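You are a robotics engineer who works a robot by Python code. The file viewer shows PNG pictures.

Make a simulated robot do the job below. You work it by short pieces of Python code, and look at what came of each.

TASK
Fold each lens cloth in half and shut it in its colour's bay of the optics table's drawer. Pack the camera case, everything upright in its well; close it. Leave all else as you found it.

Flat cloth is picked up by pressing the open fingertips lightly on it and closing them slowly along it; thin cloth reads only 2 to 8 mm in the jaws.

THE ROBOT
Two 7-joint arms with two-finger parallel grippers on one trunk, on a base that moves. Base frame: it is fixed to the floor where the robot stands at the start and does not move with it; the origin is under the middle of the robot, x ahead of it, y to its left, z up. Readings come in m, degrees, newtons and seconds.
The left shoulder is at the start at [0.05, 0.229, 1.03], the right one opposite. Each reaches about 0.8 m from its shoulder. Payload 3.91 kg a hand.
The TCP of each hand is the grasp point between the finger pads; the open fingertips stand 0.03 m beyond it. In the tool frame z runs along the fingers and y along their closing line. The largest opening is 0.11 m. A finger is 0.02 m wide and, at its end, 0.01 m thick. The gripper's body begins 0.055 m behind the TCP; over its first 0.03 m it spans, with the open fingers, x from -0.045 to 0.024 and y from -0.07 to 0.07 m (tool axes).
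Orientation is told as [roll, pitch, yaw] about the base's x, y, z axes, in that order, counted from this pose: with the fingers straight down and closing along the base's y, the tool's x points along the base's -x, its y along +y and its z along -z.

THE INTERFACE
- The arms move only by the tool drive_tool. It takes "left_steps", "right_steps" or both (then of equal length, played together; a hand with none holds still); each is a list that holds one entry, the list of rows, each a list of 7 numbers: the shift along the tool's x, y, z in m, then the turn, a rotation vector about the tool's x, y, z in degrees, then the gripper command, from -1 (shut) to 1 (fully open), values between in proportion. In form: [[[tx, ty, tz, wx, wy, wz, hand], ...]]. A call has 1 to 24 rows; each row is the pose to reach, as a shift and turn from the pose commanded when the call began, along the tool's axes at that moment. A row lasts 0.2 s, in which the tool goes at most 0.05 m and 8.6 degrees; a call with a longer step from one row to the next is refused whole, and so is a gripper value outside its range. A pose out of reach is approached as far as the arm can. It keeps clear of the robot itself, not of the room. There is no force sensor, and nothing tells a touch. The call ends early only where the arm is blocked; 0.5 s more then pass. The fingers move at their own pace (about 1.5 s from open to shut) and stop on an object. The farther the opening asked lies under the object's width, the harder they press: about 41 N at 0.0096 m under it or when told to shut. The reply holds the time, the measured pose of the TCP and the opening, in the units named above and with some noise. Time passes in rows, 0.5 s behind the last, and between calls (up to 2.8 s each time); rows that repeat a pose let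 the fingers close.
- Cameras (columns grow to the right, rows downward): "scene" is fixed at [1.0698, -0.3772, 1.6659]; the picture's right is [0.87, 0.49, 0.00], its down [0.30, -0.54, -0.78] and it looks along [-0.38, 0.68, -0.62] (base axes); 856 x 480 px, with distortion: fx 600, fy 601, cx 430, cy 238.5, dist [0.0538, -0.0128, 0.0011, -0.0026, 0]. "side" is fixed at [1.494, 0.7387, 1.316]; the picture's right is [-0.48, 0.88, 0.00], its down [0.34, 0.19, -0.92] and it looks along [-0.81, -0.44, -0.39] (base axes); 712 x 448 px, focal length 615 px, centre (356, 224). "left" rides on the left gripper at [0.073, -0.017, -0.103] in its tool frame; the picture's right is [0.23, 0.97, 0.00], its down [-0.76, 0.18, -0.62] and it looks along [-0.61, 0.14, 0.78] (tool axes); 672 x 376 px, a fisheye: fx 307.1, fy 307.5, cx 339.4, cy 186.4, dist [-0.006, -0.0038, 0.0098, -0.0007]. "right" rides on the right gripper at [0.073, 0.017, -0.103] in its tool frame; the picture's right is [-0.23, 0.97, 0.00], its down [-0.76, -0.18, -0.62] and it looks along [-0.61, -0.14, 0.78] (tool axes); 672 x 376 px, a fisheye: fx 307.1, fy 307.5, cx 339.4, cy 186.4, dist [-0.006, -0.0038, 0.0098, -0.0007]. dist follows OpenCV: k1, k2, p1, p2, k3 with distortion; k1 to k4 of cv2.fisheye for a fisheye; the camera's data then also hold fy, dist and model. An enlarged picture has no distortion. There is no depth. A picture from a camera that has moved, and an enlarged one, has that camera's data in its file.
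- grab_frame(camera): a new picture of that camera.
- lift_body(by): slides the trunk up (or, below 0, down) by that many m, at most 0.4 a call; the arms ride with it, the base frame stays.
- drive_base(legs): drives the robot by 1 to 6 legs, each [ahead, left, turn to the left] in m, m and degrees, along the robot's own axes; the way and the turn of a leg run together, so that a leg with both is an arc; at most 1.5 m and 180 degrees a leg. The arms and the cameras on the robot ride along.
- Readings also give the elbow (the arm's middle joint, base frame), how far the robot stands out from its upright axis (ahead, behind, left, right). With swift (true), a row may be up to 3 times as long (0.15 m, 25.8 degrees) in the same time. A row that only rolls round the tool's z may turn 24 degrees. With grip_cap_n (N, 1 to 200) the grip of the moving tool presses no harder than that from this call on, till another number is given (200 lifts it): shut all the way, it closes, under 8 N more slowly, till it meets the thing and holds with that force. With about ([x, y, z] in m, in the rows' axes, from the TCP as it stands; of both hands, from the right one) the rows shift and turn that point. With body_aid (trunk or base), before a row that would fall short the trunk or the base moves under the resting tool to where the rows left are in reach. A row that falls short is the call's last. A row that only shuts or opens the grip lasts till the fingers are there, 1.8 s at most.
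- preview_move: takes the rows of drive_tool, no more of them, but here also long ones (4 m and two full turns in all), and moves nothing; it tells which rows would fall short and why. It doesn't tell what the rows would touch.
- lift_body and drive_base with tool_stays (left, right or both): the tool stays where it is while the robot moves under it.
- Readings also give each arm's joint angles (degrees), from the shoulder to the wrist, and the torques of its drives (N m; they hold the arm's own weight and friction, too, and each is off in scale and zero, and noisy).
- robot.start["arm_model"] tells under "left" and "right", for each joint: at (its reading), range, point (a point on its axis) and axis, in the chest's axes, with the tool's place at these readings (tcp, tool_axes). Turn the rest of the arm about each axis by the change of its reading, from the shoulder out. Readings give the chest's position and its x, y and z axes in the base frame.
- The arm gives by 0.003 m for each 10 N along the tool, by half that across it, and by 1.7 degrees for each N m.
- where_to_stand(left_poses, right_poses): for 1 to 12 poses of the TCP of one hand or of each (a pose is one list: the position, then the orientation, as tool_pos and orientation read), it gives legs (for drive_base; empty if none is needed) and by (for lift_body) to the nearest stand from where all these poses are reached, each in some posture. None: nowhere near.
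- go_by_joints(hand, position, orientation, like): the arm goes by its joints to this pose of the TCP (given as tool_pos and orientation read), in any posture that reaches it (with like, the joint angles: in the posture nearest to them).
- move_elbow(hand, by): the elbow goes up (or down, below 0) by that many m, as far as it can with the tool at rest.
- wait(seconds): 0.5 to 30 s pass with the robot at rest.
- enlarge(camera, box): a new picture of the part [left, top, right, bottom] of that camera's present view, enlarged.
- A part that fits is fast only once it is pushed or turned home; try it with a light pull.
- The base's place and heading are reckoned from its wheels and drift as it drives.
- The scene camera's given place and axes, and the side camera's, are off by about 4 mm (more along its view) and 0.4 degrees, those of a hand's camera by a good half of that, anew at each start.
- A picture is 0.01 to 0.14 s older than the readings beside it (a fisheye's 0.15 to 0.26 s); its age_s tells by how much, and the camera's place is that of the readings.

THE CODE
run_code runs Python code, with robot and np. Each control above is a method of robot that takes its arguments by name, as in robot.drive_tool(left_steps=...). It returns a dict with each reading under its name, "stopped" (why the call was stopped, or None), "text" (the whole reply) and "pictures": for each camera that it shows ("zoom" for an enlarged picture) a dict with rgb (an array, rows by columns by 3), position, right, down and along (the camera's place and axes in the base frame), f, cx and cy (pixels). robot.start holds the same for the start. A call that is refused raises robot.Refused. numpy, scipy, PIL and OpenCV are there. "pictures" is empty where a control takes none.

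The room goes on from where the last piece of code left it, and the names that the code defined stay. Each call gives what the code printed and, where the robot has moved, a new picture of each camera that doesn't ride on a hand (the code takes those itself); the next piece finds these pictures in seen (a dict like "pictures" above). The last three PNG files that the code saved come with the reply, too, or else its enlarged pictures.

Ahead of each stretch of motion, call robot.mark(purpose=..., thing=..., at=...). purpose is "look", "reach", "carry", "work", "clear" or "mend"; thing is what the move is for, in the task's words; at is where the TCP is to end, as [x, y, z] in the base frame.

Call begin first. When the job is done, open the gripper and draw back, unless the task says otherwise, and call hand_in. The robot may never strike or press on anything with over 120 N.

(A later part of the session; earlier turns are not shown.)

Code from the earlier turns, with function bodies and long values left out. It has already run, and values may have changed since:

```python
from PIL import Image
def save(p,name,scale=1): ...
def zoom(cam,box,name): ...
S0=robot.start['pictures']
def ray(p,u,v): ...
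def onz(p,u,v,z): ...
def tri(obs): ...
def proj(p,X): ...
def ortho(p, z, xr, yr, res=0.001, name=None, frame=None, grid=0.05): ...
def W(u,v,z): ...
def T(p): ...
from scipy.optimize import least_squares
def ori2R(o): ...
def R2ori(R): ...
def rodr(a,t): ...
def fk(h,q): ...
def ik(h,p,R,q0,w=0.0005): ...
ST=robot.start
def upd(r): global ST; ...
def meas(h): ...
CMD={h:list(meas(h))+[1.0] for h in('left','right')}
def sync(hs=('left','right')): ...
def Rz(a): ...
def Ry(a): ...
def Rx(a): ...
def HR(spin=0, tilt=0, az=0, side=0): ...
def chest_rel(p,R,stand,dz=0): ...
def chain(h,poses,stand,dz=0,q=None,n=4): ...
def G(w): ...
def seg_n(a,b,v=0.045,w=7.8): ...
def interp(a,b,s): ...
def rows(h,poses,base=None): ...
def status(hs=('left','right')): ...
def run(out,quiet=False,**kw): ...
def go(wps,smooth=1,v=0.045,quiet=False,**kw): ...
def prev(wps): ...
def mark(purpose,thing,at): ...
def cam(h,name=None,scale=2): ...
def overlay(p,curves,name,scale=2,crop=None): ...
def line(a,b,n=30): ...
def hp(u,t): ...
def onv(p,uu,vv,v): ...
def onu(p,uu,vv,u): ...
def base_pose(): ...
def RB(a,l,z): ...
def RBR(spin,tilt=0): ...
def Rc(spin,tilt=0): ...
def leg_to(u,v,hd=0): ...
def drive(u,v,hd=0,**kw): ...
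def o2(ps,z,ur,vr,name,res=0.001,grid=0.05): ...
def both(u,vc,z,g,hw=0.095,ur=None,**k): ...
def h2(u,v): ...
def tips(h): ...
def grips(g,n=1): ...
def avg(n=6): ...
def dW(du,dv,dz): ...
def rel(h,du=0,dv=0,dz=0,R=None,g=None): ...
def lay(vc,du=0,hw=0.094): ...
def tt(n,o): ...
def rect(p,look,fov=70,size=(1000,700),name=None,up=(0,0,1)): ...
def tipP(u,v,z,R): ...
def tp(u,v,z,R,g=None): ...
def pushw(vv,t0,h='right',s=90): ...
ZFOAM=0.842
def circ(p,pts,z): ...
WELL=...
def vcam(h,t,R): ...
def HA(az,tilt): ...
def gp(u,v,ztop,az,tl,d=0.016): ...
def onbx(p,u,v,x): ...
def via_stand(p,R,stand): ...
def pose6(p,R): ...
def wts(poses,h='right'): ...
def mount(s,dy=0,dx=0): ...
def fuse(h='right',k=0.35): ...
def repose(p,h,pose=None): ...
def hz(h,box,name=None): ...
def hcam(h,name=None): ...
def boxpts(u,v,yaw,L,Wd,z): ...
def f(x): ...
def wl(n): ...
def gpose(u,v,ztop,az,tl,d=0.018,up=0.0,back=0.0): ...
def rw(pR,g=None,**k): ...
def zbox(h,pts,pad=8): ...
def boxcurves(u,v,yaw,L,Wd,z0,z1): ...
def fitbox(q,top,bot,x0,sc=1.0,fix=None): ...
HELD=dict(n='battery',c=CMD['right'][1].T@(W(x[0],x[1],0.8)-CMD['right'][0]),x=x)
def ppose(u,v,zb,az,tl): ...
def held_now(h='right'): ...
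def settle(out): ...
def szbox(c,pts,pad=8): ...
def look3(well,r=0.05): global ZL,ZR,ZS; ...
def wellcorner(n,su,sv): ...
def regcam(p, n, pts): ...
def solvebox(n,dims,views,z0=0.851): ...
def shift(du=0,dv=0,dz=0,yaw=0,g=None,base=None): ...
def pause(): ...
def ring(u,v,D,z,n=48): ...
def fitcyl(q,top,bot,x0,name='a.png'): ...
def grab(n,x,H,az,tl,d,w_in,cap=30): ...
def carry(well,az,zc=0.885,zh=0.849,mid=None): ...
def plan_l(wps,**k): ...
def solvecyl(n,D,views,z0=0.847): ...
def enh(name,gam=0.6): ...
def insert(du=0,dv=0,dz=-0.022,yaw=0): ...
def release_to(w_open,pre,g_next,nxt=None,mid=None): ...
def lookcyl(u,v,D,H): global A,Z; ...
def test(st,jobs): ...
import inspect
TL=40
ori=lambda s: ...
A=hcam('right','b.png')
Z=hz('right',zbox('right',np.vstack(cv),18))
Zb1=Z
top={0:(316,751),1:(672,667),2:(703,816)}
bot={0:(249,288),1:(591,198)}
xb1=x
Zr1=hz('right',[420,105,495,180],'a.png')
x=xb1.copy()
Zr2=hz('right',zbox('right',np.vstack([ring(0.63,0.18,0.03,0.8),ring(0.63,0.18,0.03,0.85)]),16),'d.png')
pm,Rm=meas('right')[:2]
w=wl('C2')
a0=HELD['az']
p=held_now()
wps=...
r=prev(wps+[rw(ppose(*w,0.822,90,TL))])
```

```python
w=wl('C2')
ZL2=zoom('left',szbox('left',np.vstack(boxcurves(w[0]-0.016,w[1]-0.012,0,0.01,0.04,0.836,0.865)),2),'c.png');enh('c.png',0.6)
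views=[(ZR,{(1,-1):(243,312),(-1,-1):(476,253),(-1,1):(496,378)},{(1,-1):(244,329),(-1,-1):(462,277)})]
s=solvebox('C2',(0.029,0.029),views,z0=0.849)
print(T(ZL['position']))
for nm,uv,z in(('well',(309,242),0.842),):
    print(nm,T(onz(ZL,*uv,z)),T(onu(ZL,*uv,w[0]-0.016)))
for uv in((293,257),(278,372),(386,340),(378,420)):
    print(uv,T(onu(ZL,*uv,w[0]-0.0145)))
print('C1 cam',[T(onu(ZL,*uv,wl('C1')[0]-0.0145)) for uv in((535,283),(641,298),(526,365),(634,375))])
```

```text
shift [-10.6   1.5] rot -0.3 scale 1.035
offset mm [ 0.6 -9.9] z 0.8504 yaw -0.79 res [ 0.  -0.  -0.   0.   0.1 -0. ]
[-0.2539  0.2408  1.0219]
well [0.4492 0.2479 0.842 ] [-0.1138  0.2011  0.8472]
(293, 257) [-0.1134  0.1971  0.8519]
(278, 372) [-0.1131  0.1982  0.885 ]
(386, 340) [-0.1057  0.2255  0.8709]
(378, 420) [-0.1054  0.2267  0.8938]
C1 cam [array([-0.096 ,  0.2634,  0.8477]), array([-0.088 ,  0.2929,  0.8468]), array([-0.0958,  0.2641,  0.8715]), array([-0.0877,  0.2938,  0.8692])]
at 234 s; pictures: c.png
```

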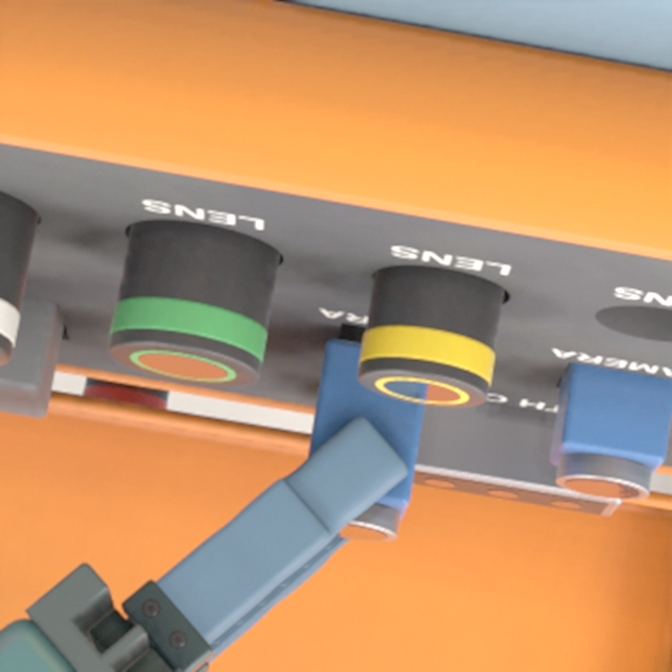

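```python
for nm,uv,uu in(('well',(309,242),w[0]-0.016),('item bot',(293,257),w[0]-0.0145),('item top',(278,372),w[0]-0.0145),('r1',(386,340),w[0]-0.0145),('r2',(378,420),w[0]-0.0145)):
    print(nm,onu(ZL,*uv,uu))
for nm,uv,uu in(('well',(342,325),w[0]-0.016),('item bot',(327,339),w[0]-0.0145),('item top',(311,450),w[0]-0.0145),('r1',(419,420),w[0]-0.0145),('r2',(410,500),w[0]-0.0145)):
    print(nm,onu(ZL2,*uv,uu))
print('C1 cam',[onu(ZL,*uv,wl('C1')[0]-0.0145) for uv in((535,283),(641,298),(526,365),(634,375))])
# right view: camera shift free in 3D
wp={(1,-1):(243,312),(-1,-1):(476,253),(-1,1):(496,378)}
Wc=np.array(WELL['C2'][:2])
def fr(t): return np.concatenate([proj(ZR,W(*(wellcorner('C2',*k)+t[:2]),ZFOAM+t[2]))[0]-uv for k,uv in wp.items()])
s1=least_squares(fr,[-0.009,-0.005,0],x_scale=1e-3);print('well shift',s1.x,s1.fun.round(1))
ip=[((1,-1,0),(244,329)),((-1,-1,0),(462,277)),((1,-1,1),(283,640)),((-1,-1,1),(514,596))]
def fi(t): return np.concatenate([proj(ZR,W(t[0]+k[0]*0.0143,t[1]+k[1]*0.0143,t[2]+k[2]*0.0435))[0]-uv for k,uv in ip])
s2=least_squares(fi,[0.4447,0.2578,0.849],x_scale=1e-3);print('item',s2.x,s2.fun.round(1))
print('offset',s2.x[:2]-(Wc+s1.x[:2]),'gap',s2.x[2]-ZFOAM-s1.x[2])
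```

```text
well [0.4289 0.2477 0.8472]
item bot [0.4304 0.244  0.8519]
item top [0.4304 0.2451 0.885 ]
r1 [0.4304 0.2734 0.8709]
r2 [0.4304 0.2746 0.8938]
well [0.4289 0.248  0.8477]
item bot [0.4304 0.2445 0.852 ]
item top [0.4304 0.2451 0.8841]
r1 [0.4304 0.2735 0.8706]
r2 [0.4304 0.2744 0.8934]
C1 cam [array([0.4298, 0.3125, 0.8477]), array([0.4298, 0.343 , 0.8468]), array([0.4298, 0.3133, 0.8715]), array([0.4298, 0.344 , 0.8692])]
well shift [-0.0109 -0.0031  0.0031] [-0.1 -0.9  0.2  0.6 -0.2  0.4]
item [0.4441 0.2556 0.8497] [ 0.7 -0.7 -4.5 -0.6  2.1  1.3  1.5 -0. ]
offset [ 0.0011 -0.0047] gap 0.0046647419739782505
at 234 s; pictures: none, as the robot has not moved
```

```python
go([dict(right=shift(-0.0008,0.0049,-0.0015,0.3),n=2)],smooth=0)
ZR=hz('right',zbox('right',np.vstack(boxcurves(*w,0,0.07,0.07,0.842,0.87)),0),'a.png')
ZL=zoom('left',szbox('left',np.vstack(boxcurves(w[0]-0.016,w[1]-0.012,0,0.01,0.04,0.836,0.865)),2),'c.png');enh('c.png',0.6)
print(held_now())
```

```text
t 234.4 rows 2 chest [0.4236, -0.1196, 1.0188]
  right T [0.4421 0.2477 0.8981] err mm [-1.2  0.8 -0. ] ang 0.3 w 0.0291 q [-39, 95, 39, 77, 109, -53, -24]
[0.4439 0.2627 0.8476]
at 234 s; pictures: scene, side, a.png, c.png
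```

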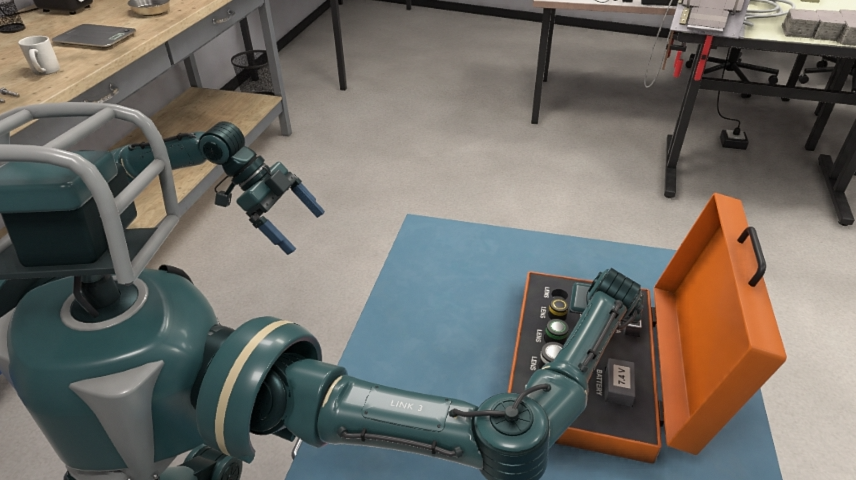

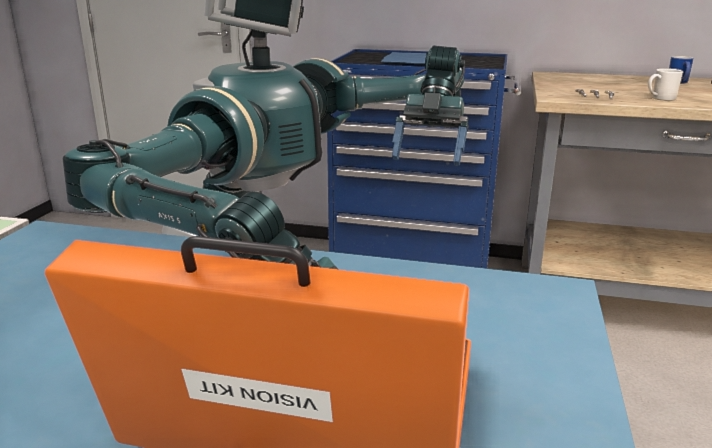

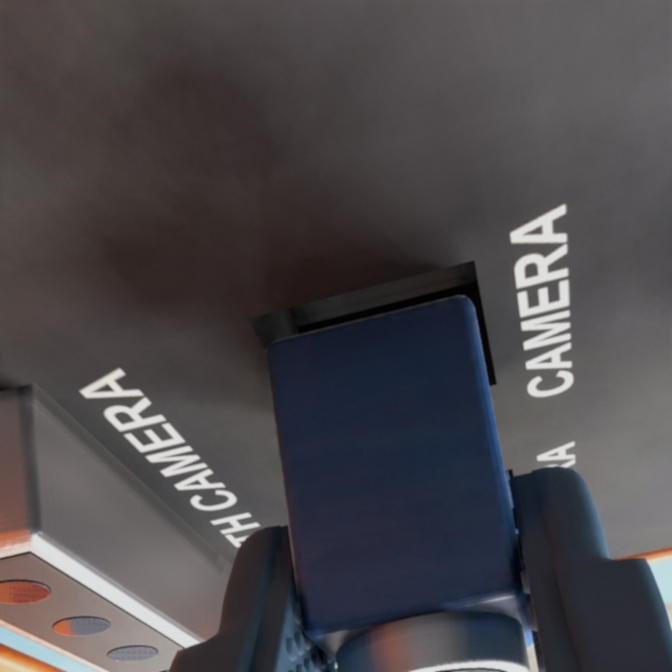

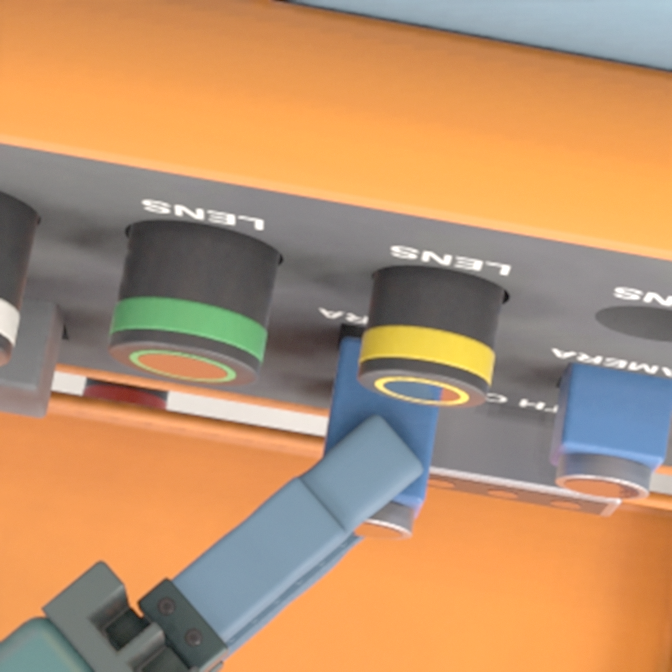

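```python
pause()
ZR=hz('right',zbox('right',np.vstack(boxcurves(*w,0,0.07,0.07,0.842,0.87)),0),'a.png')
ZL=zoom('left',szbox('left',np.vstack(boxcurves(w[0]-0.016,w[1]-0.012,0,0.01,0.04,0.836,0.865)),2),'c.png')
im=Image.open('c.png').crop((280,290,460,540)).resize((720,1000),Image.LANCZOS);im.save('c.png');enh('c.png',0.6)
status()
```

```text
left T [-0.1316  0.2485  0.9897] err mm [-0.1 -0.1  0. ] ang 0.2 w 0.11 q [93, 32, -71, 109, 103, -69, -5]
  right T [0.4422 0.2475 0.898 ] err mm [-0.7  0.4 -0.1] ang 0.2 w 0.0291 q [-39, 95, 39, 77, 109, -53, -24]
at 235 s; pictures: scene, side, a.png, c.png
```

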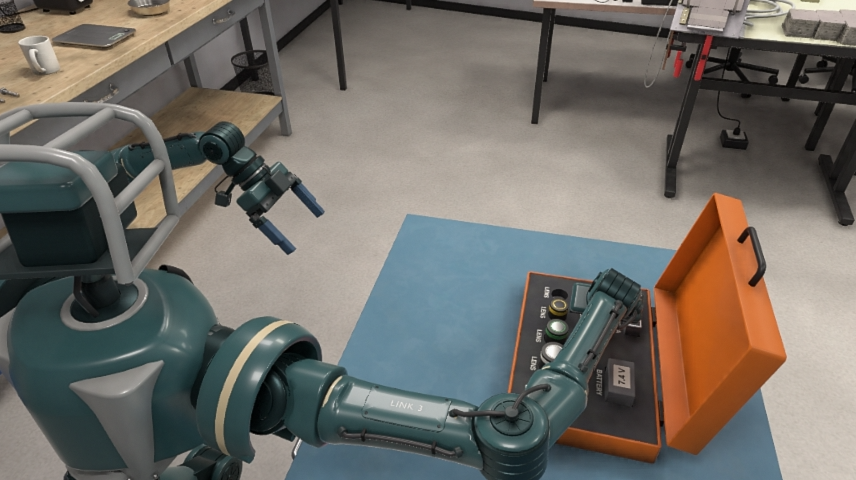

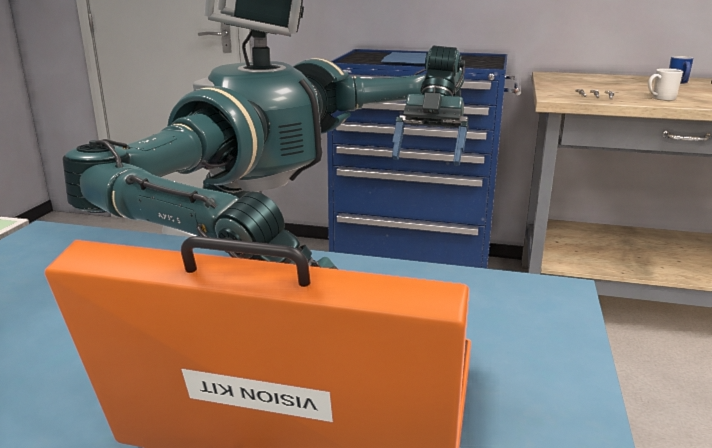

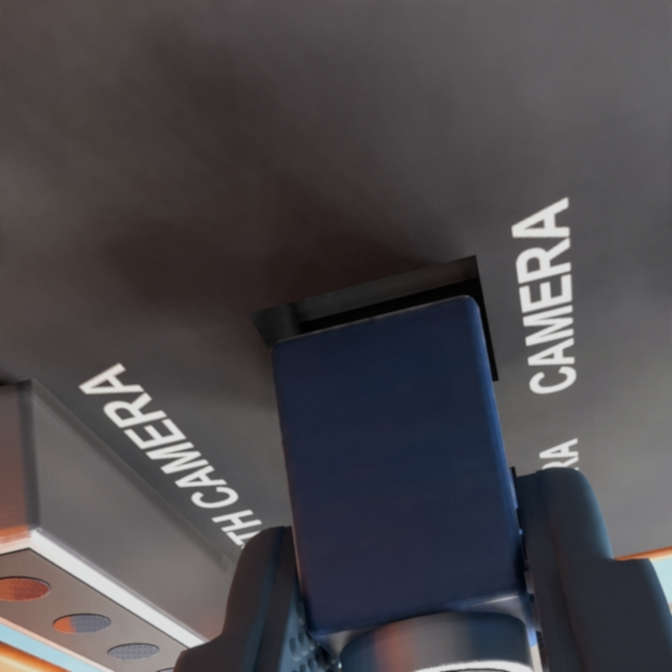

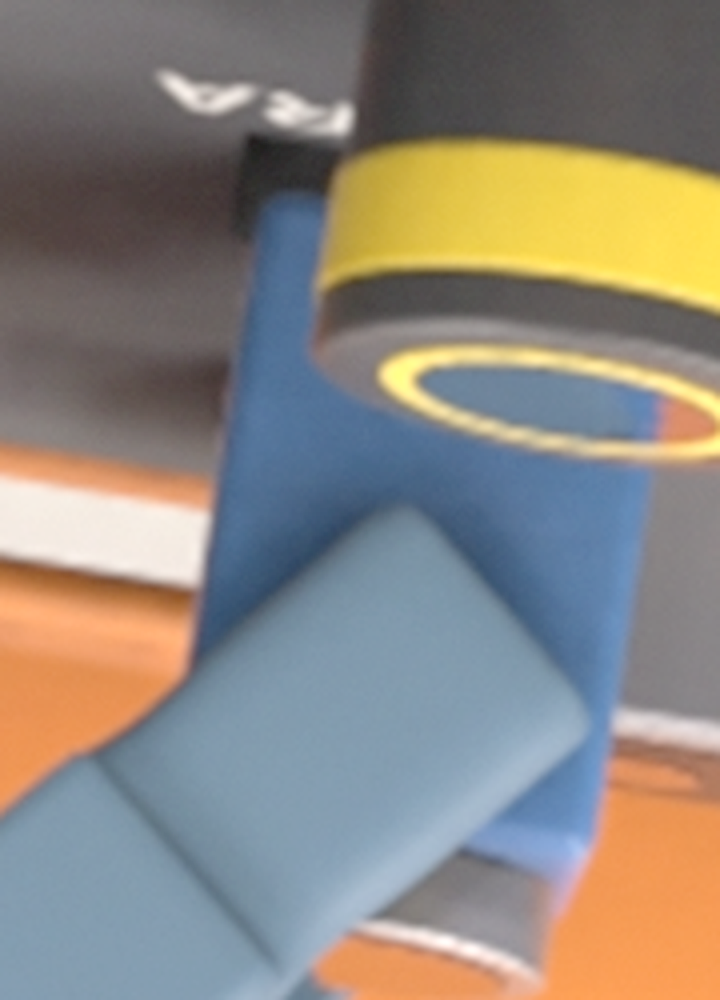

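```python
go([dict(right=shift(0.0002,0,-0.0226),v=0.007)],smooth=0)
print(ST['right_joint torques'])
pause()
ZR=hz('right',zbox('right',np.vstack(boxcurves(*w,0,0.07,0.07,0.842,0.87)),0),'a.png')
ZL=zoom('left',szbox('left',np.vstack(boxcurves(w[0]-0.016,w[1]-0.012,0,0.01,0.04,0.836,0.865)),2),'c.png');enh('c.png',0.6)
print(held_now())
```

```text
t 236.1 rows 4 chest [0.4236, -0.1199, 1.0189]
  right T [0.4433 0.2478 0.875 ] err mm [ 0.2  0.7 -0.5] ang 0.2 w 0.0291 q [-42, 96, 37, 77, 111, -49, -26]
[8.23, 9.37, 7.13, -0.13, 0.28, 0.88, 0.05]
[0.4437 0.2631 0.8247]
at 237 s; pictures: scene, side, a.png, c.png
```

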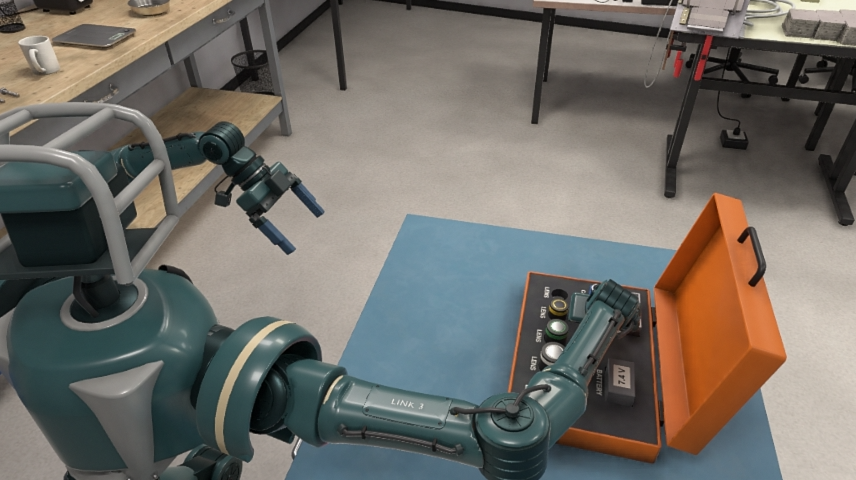

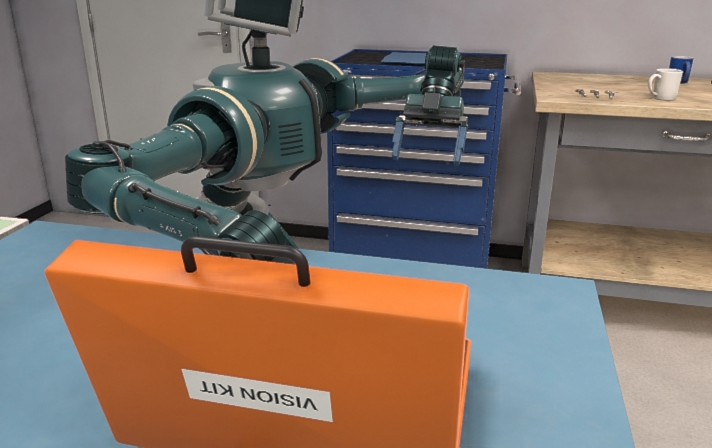

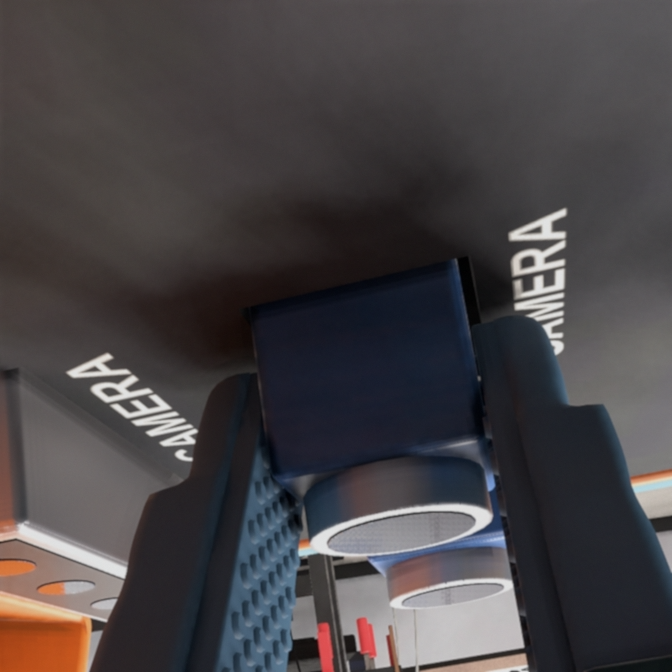

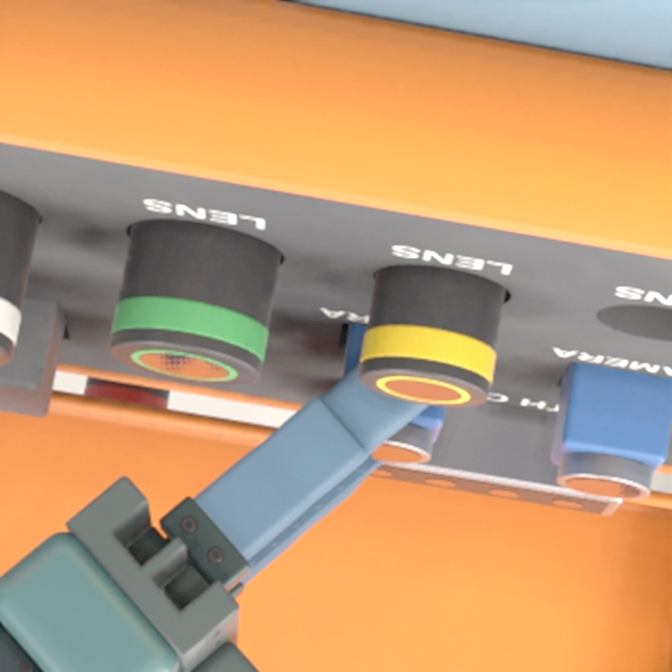

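```python
x=fitcyl(Zr1,[(330,463),(375,462),(402,468),(380,495),(345,505)],[(161,262),(175,237),(230,205),(300,188),(340,194)],[0.63,0.18,0.029,0.045],name=None)
xr=x
overlay(Zr1,[ring(*x[:3],0.8),ring(*x[:3],0.8+x[3])],'a.png',scale=1)
overlay(Zr2,[ring(*x[:3],0.8),ring(*x[:3],0.8+x[3])],'b.png',scale=1)
print('gap view',onu(ZL,87,388,0.63),onu(ZL,168,400,0.63))
print({k:v for k,v in ST.items() if k not in('pictures','text')})
A=hcam('left','c.png')
```

```text
cyl [0.6326 0.1759 0.0294 0.0442] res [ 2.4 -1.  -2.   1.3  0.2 -0.2 -1.3  0.1  0.7 -0.2]
gap view [0.63   0.1639 0.8351] [0.63   0.1929 0.8345]
{'stopped': None, 'time_s': 236.6, 'left_tool_pos': [0.3994, 0.2885, 0.9899], 'left_orientation': [0.1, -39.7, 11.7], 'left_grip_width': 0.11, 'left_joint angles': [92.8, 32.2, -71.1, 109.0, 102.8, -68.9, -5.4], 'left_joint torques': [12.1, -0.47, 5.78, -1.81, 0.07, 0.7, 0.01], 'left_elbow': [0.0173, 0.1619, 1.0399], 'right_tool_pos': [0.9543, 0.4389, 0.875], 'right_orientation': [0.1, -39.6, 105.5], 'right_grip_width': 0.0291, 'right_joint angles': [-41.6, 95.6, 36.9, 77.1, 111.2, -49.4, -25.4], 'right_joint torques': [8.07, 9.63, 7.19, -0.43, 0.4, 0.92, 0.01], 'right_elbow': [0.9508, 0.0258, 1.0382], 'trunk travel left (down, up)': [-0.24, 0.263], 'robot x, y, heading': [0.4247, -0.1222, 95.7], 'stands out': [0.531, 0.295, 0.443, 0.654], 'chest position': [0.4236, -0.1198, 1.0188], 'chest axes': [[-0.1017, 0.9948, 0.0003], [-0.9948, -0.1017, 0.0], [0.0, -0.0003, 1.0]]}
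at 237 s; pictures: a.png, b.png, c.png
```

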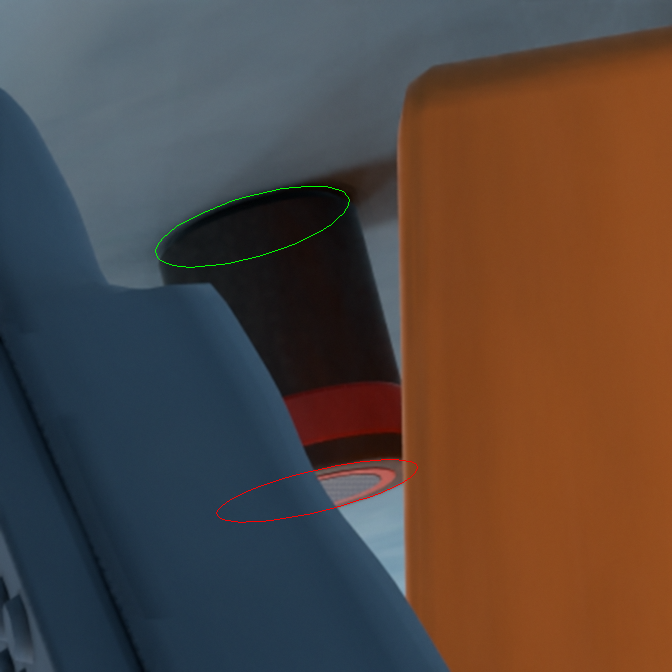

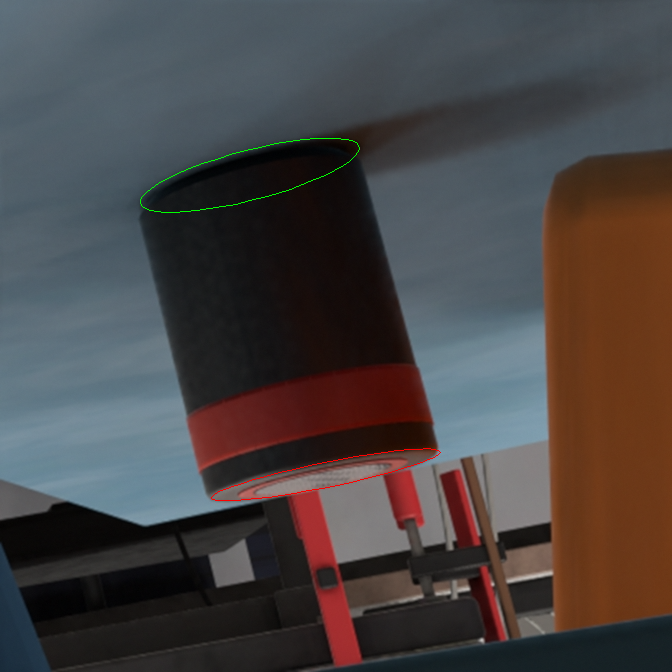

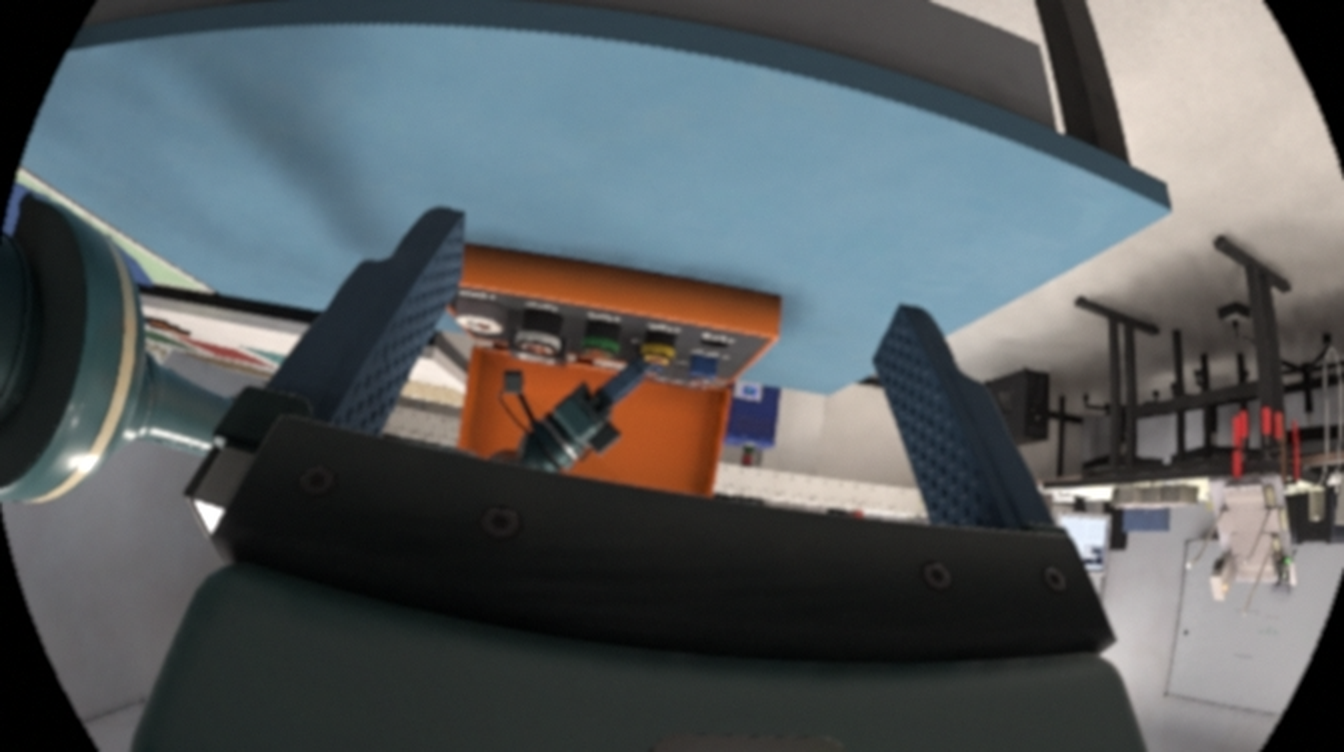

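```python
sc=cam('scene');sd=cam('side')
for nm,uv in dict(benchfoot1=(668,196),benchfoot1b=(672,135),benchfoot2=(845,224),benchfoot2b=(822,160),leg=(535,123),leg2=(342,89),wood=(287,135),plug=(733,145),chair=(775,82),bin=(258,95)).items():
    print(nm,T(onz(sc,*uv,0)).round(2))
for z in(0.72,0.8,0.9):
    print(z,[T(onz(sc,*uv,z)).round(2)[:2] for uv in((672,30),(856,48),(535,2))])
print('clamps',[T(onz(sc,*uv,z)).round(2) for uv in((678,78),(700,75),(648,85)) for z in (0.5,0.6)])
print('lid edge',onv(Zr2,545,220,0.02),onv(Zr2,555,620,0.02),onv(Zr2,600,155,0.02),onv(Zr1,398,130,0.02),onv(Zr1,408,590,0.02))
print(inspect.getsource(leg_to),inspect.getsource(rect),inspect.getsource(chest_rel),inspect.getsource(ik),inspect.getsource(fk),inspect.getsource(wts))
Aq=repose(A,'left') if 'model' in A else A
print('left cam floor pts',[T(onz(A,u/2,v/2,0)).round(2) for u,v in((1220,241),(1287,288),(1080,299),(1157,330),(1232,312))])
zoom('scene',[500,0,856,240],'a.png')
zoom('left',[480,0,672,300],'b.png')
```

```text
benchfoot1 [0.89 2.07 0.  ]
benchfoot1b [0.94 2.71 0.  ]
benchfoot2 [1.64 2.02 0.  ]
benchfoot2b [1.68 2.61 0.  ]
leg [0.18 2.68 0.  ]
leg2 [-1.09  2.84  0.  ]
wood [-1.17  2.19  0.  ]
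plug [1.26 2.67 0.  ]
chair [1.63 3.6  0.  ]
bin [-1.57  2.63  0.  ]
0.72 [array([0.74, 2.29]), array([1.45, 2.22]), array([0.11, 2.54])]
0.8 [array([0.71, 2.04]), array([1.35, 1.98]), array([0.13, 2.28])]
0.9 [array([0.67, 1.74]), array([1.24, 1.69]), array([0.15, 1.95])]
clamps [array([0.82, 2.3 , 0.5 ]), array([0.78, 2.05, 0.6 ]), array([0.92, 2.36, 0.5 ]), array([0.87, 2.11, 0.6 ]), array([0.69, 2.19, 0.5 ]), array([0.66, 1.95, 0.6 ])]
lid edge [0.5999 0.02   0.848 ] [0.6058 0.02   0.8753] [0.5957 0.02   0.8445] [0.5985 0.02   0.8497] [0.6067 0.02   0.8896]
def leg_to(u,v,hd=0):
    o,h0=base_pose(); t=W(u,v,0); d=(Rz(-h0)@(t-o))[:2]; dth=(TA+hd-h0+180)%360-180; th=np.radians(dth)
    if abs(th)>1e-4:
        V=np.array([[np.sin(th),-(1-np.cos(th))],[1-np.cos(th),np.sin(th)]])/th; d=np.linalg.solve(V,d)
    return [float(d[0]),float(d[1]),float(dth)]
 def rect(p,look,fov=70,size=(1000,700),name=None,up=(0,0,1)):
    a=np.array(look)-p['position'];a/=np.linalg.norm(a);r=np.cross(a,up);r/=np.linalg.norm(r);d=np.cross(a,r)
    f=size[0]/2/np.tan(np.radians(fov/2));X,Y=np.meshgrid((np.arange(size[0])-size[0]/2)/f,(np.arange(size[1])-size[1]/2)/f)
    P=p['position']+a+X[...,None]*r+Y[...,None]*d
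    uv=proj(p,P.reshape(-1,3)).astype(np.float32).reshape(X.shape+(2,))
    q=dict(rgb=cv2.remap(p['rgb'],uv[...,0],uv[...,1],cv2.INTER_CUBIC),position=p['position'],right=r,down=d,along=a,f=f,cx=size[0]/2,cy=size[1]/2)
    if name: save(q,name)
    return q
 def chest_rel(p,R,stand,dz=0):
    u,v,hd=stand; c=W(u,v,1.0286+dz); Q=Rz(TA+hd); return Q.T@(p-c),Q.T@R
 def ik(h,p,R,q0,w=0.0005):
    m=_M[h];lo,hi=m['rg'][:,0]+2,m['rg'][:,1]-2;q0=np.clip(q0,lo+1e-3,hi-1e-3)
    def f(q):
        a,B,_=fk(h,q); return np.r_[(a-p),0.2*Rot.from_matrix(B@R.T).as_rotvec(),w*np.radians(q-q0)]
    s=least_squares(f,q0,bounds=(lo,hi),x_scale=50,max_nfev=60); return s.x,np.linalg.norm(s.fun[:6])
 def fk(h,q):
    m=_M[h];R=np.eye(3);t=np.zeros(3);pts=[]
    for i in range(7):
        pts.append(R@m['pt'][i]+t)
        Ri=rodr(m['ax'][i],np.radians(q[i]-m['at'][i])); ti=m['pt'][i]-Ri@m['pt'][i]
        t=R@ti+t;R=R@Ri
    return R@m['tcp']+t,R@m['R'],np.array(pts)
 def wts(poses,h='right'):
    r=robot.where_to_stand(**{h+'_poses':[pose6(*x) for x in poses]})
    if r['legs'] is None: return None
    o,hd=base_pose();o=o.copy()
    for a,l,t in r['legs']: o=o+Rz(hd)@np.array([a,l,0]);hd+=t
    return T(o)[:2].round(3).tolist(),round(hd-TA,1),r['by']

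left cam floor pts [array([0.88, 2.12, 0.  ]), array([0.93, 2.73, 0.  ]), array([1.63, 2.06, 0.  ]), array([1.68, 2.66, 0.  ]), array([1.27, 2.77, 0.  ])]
at 237 s; pictures: a.png, b.png
```

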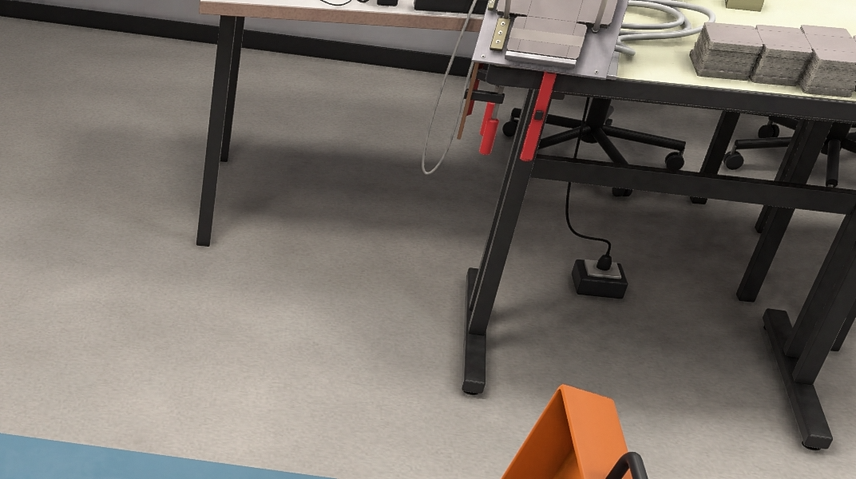

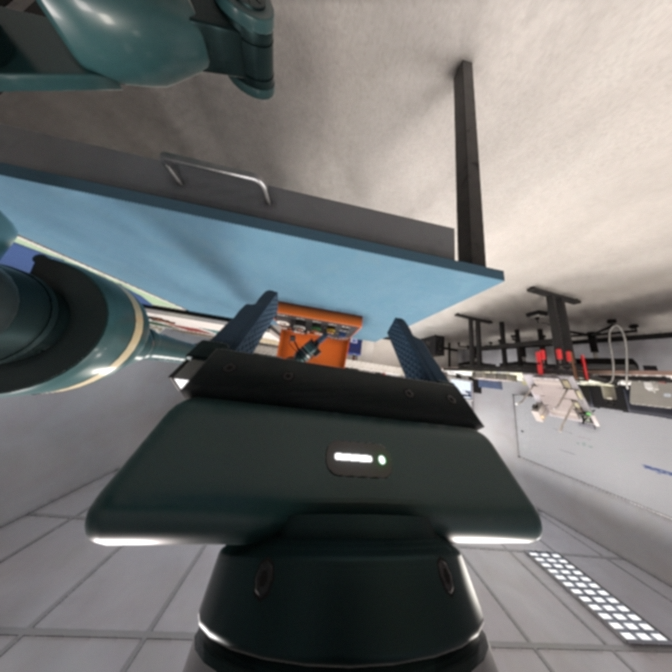

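```python
ps=robot.start['pictures']
a=Image.fromarray(ps['scene']['rgb']);b=Image.fromarray(ps['side']['rgb'])
im=Image.new('RGB',(856+712,480));im.paste(a,(0,0));im.paste(b,(856,0));im.save('a.png')
ZW=zoom('side',[140,150,340,290],'b.png')
ZB=zoom('left',[200,0,672,200],'c.png')
print(robot.start['stands out'],T(np.zeros(3)))
print(robot.start['text'][:1500])
```

```text
[0.489, 0.295, 0.526, 0.375] [-0.5927  0.0745  0.    ]
time_s: 0.0
left_tool_pos: [0.445, 0.4004, 1.0728]
left_orientation: [0.0, -0.1, 0.1]
left_grip_width: 0.11
left_joint angles: [-24.3, 131.1, 32.9, 81.2, 126.3, -96.8, 13.9]
left_joint torques: [9.49, 6.37, 4.46, -4.28, 0.03, 0.02, 0.02]
left_elbow: [0.1543, 0.4558, 1.2127]
right_tool_pos: [0.3499, -0.043, 1.1067]
right_orientation: [0.0, 0.0, 0.0]
right_grip_width: 0.1102
right_joint angles: [114.4, 18.5, -68.2, 94.8, -61.7, 115.2, -92.6]
right_joint torques: [11.5, 0.23, 5.08, -2.49, 0.03, 0.01, -0.04]
right_elbow: [0.3185, -0.3106, 1.1593]
trunk travel left (down, up): [-0.25, 0.253]
robot x, y, heading: [0.0001, -0.0031, 0.2]
stands out: [0.489, 0.295, 0.526, 0.375]
chest position: [0.0014, -0.001, 1.0286]
chest axes: [[1.0, 0.0, 0.0], [0.0, 1.0, 0.0], [0.0, 0.0, 1.0]]
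at 237 s; pictures: a.png, b.png, c.png
```

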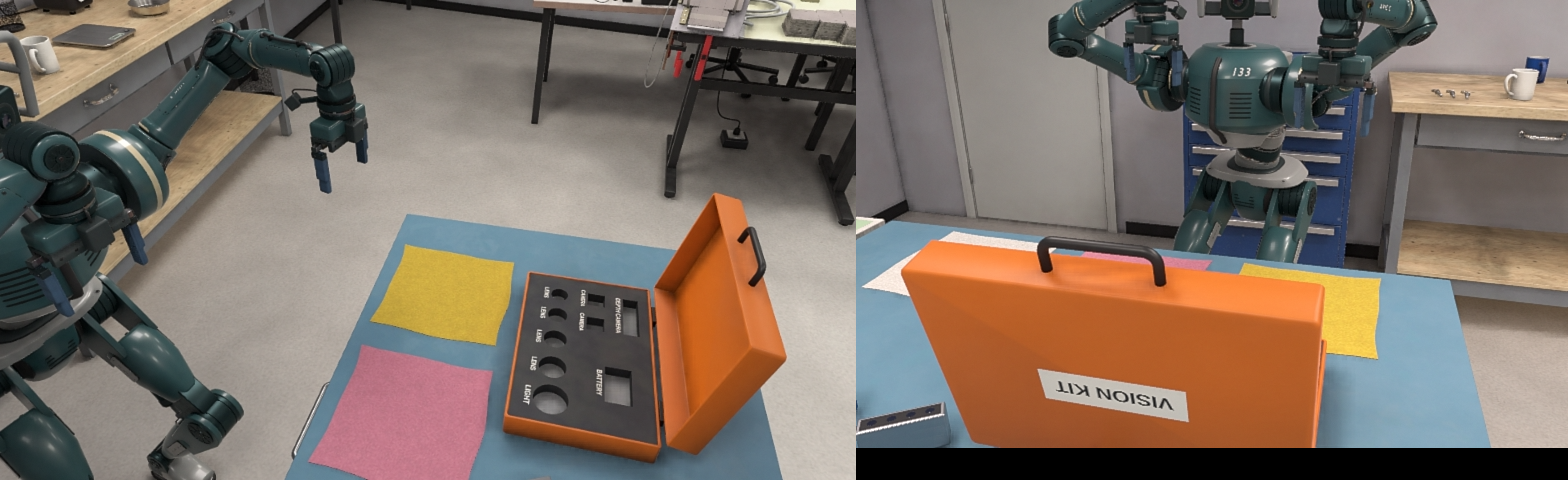

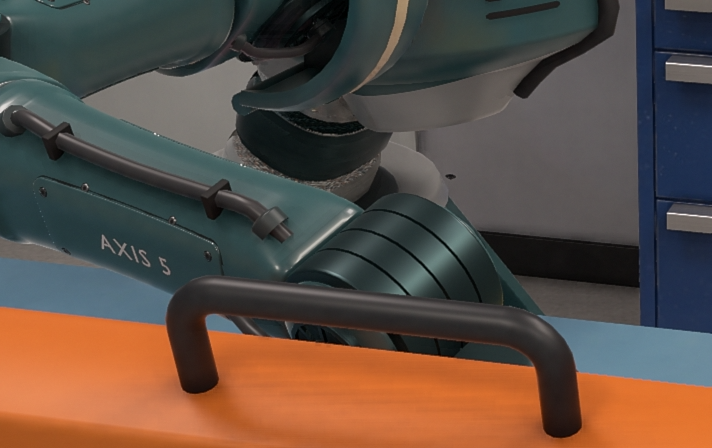

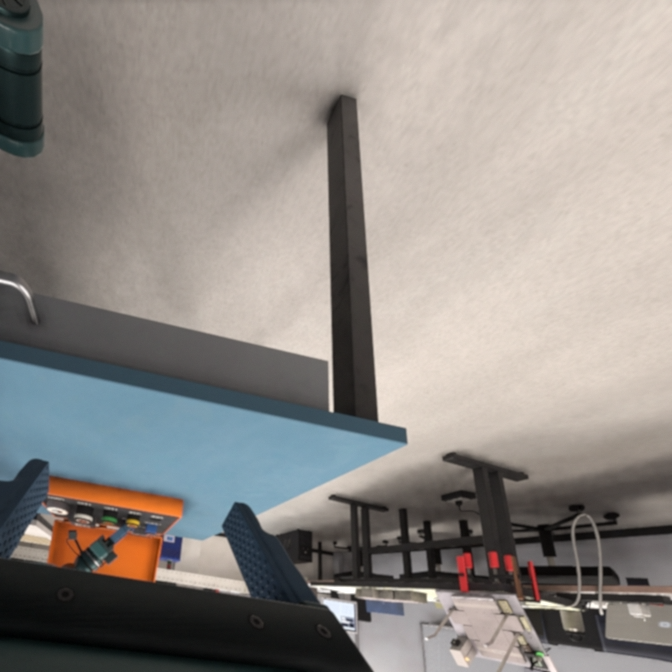

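```python
ZK=zoom('scene',[130,400,290,480],'a.png');enh('a.png',0.7)
ZB2=zoom('left',[150,0,500,120],'b.png')
print('table leg',T(onz(ZB,341,96,0)),T(onz(ZB,356,98,0)),T(onz(ZB,328,119,0)))
p0=S0['scene']
for y in(0.10,0.15,0.2,0.25):
    out=[]
    for uv in((212,417),(243,410),(222,390),(185,465)):
        a=onz(p0,*uv,0.0);o=p0['position'];t=(y-o[1])/(a[1]-o[1]);out.append((o+t*(a-o)).round(3))
    print(y,out)
o,hd=base_pose()
for z in(0.25,0.3,0.35,0.4):
    print(z,[(Rz(-hd)@(onz(ZB,*uv,z)-o)).round(3) for uv in((44,150),(44,30),(20,157))])
print('bench front',[T(onz(sc,*uv,z)).round(2) for uv in((0,105),(230,0)) for z in(0.8,0.9)],[T(onz(sc,*uv,z)).round(2) for uv in((282,98),(180,205)) for z in(0.2,)])
```

```text
table leg [0.015  0.5387 0.    ] [0.0121 0.5693 0.    ] [0.0415 0.5345 0.    ]
0.1 [array([0.249, 0.1  , 0.512]), array([0.365, 0.1  , 0.614]), array([0.317, 0.1  , 0.65 ]), array([0.049, 0.1  , 0.164])]
0.15 [array([0.164, 0.15 , 0.392]), array([0.291, 0.15 , 0.504]), array([0.239, 0.15 , 0.543]), array([-0.057,  0.15 ,  0.006])]
0.2 [array([0.078, 0.2  , 0.271]), array([0.217, 0.2  , 0.394]), array([0.16 , 0.2  , 0.437]), array([-0.164,  0.2  , -0.151])]
0.25 [array([-0.008,  0.25 ,  0.15 ]), array([0.144, 0.25 , 0.284]), array([0.081, 0.25 , 0.33 ]), array([-0.271,  0.25 , -0.309])]
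0.25 [array([ 0.183, -0.271,  0.25 ]), array([ 0.193, -0.158,  0.25 ]), array([ 0.136, -0.295,  0.25 ])]
0.3 [array([ 0.196, -0.246,  0.3  ]), array([ 0.206, -0.141,  0.3  ]), array([ 0.152, -0.27 ,  0.3  ])]
0.35 [array([ 0.209, -0.222,  0.35 ]), array([ 0.218, -0.124,  0.35 ]), array([ 0.168, -0.244,  0.35 ])]
0.4 [array([ 0.222, -0.198,  0.4  ]), array([ 0.23 , -0.107,  0.4  ]), array([ 0.184, -0.218,  0.4  ])]
bench front [array([-1.38,  0.82,  0.8 ]), array([-1.18,  0.66,  0.9 ]), array([-1.21,  1.96,  0.8 ]), array([-1.03,  1.67,  0.9 ])] [array([-1.19,  2.24,  0.2 ]), array([-1.17,  1.19,  0.2 ])]
at 237 s; pictures: a.png, b.png
```

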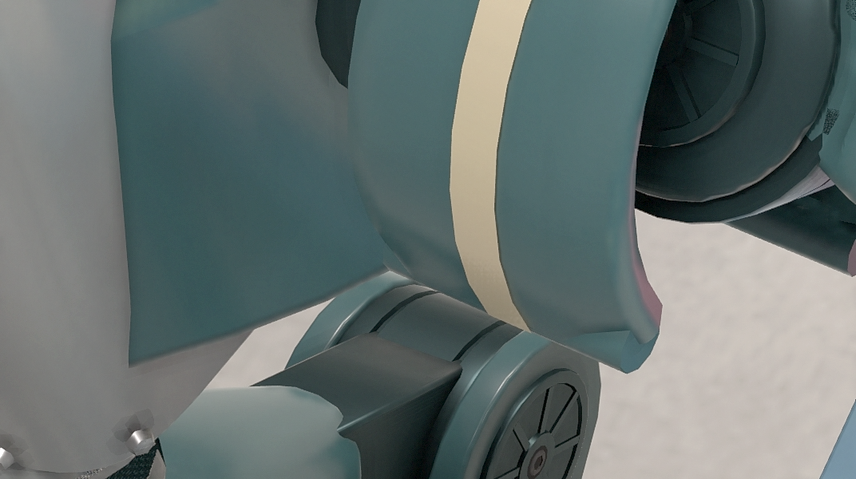

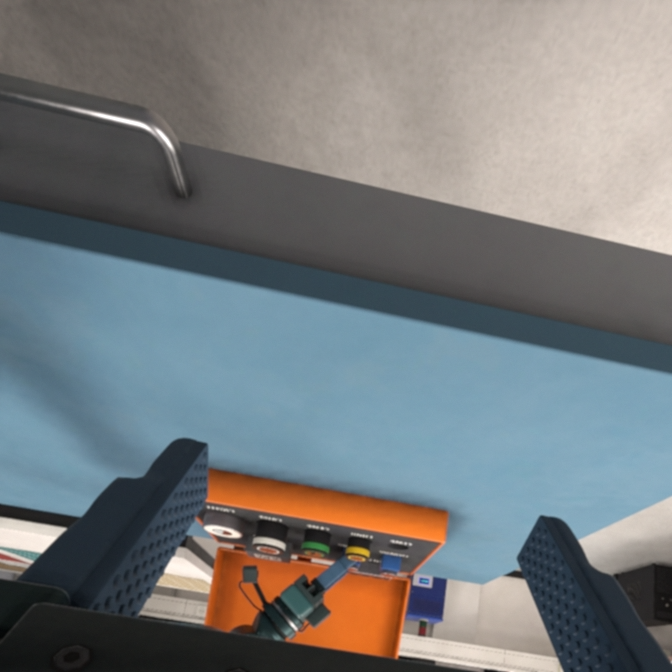

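```python
p,R=CMD['right'][:2]
up=(p-0.026*R[:,2]+dW(0,0,0.02),R)
park=(W(0.11,0.155,0.96),HA(148,30))
ori=lambda s:interp([*up,0],[*park,0],s)[1]
w1=[dict(right=(None,None,G(0.043))),rw(up,G(0.043),v=0.022)]
w2=[rw((W(0.40,0.21,0.955),ori(0.12)),G(0.05)),rw(park,1)]
r=prev(w1+w2);assert 'every row is in reach' in r['text']
mark('clear','camera',park[0]); go(w1,smooth=0,quiet=True); go(w2)
mark('reach','red lens',W(0.65,0.18,0.85))
r=upd(robot.lift_body(by=0.16));sync();status();print(ST['stands out'],T(np.array(ST['left_elbow'])),T(np.array(ST['right_elbow'])),ST['chest position'])
```

```text
every row is in reach
t 240.4 rows 9 chest [0.4236, -0.1196, 1.0193]
  right T [0.1101 0.1542 0.9601] err mm [ 0.1 -0.8  0.1] ang 0.3 w 0.1096 q [-28, 96, 47, 125, 119, -75, -27]
  left T [-0.1325  0.2498  1.0435] err mm [0. 0. 0.] ang 0.0 w 0.11 q [94, 32, -71, 108, 104, -70, -5]
  right T [0.1112 0.1557 1.013 ] err mm [0. 0. 0.] ang 0.0 w 0.1096 q [-30, 97, 50, 124, 120, -76, -27]
[0.48, 0.295, 0.442, 0.6] [-0.533   0.2265  1.0901] [ 0.3259 -0.1528  1.1015] [0.4248, -0.1201, 1.0625]
at 243 s; pictures: scene, side
```

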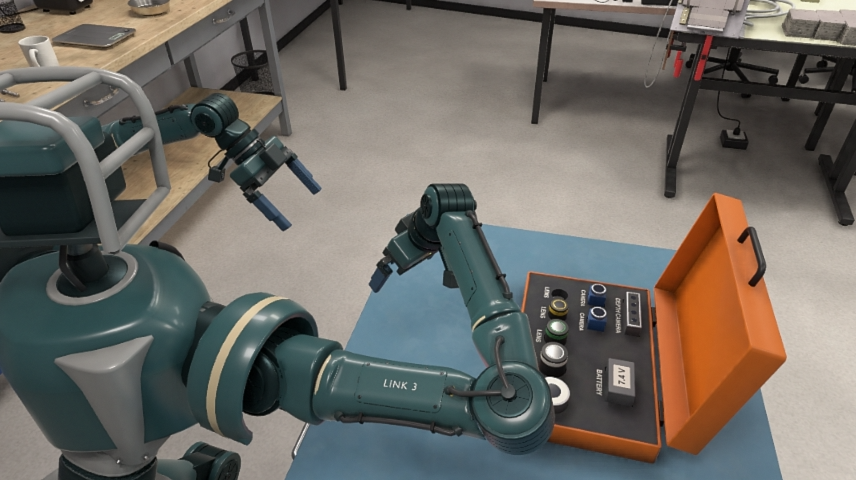

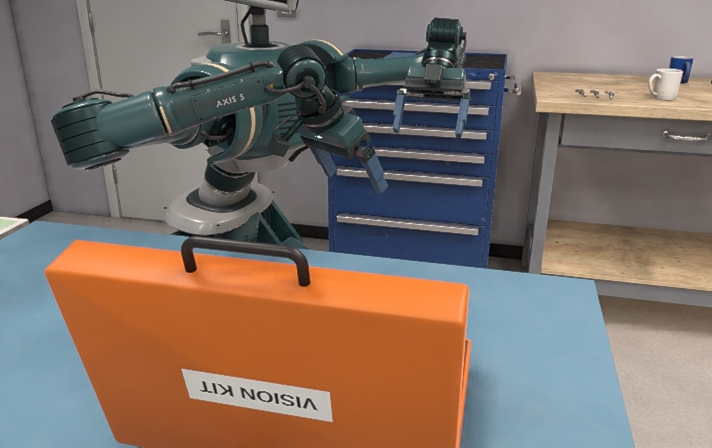

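```python
print(r['stopped']);print(r['text'])
zoom('side',[140,150,340,290],'a.png')
zoom('scene',[60,380,360,480],'b.png')
hcam('right','c.png')
```

```text
the arm was blocked; the commanded pose is now the measured one
time_s: 242.8
left_tool_pos: [0.3981, 0.2898, 1.0435]
left_orientation: [0.1, -39.7, 11.6]
left_grip_width: 0.11
left_joint angles: [94.0, 31.8, -70.7, 108.2, 104.0, -69.6, -5.4]
left_joint torques: [11.62, -0.42, 5.55, -1.48, -0.04, 0.79, 0.0]
left_elbow: [0.0178, 0.1623, 1.0901]
right_tool_pos: [0.658, 0.2629, 1.013]
right_orientation: [-0.2, -30.1, 163.4]
right_grip_width: 0.1096
right_joint angles: [-29.6, 97.0, 50.4, 124.2, 120.3, -76.4, -26.8]
right_joint torques: [5.7, 6.47, 5.24, -1.68, 0.14, 0.49, -0.03]
right_elbow: [0.9461, 0.0215, 1.1015]
trunk travel left (down, up): [-0.283, 0.22]
robot x, y, heading: [0.4248, -0.1221, 95.7]
stands out: [0.48, 0.295, 0.442, 0.6]
chest position: [0.4248, -0.1201, 1.0625]
chest axes: [[-0.1017, 0.9948, 0.0001], [-0.9948, -0.1017, -0.0001], [0.0, -0.0001, 1.0]]
stopped: the arm was blocked; the commanded pose is now the measured one
at 243 s; pictures: a.png, b.png, c.png
```

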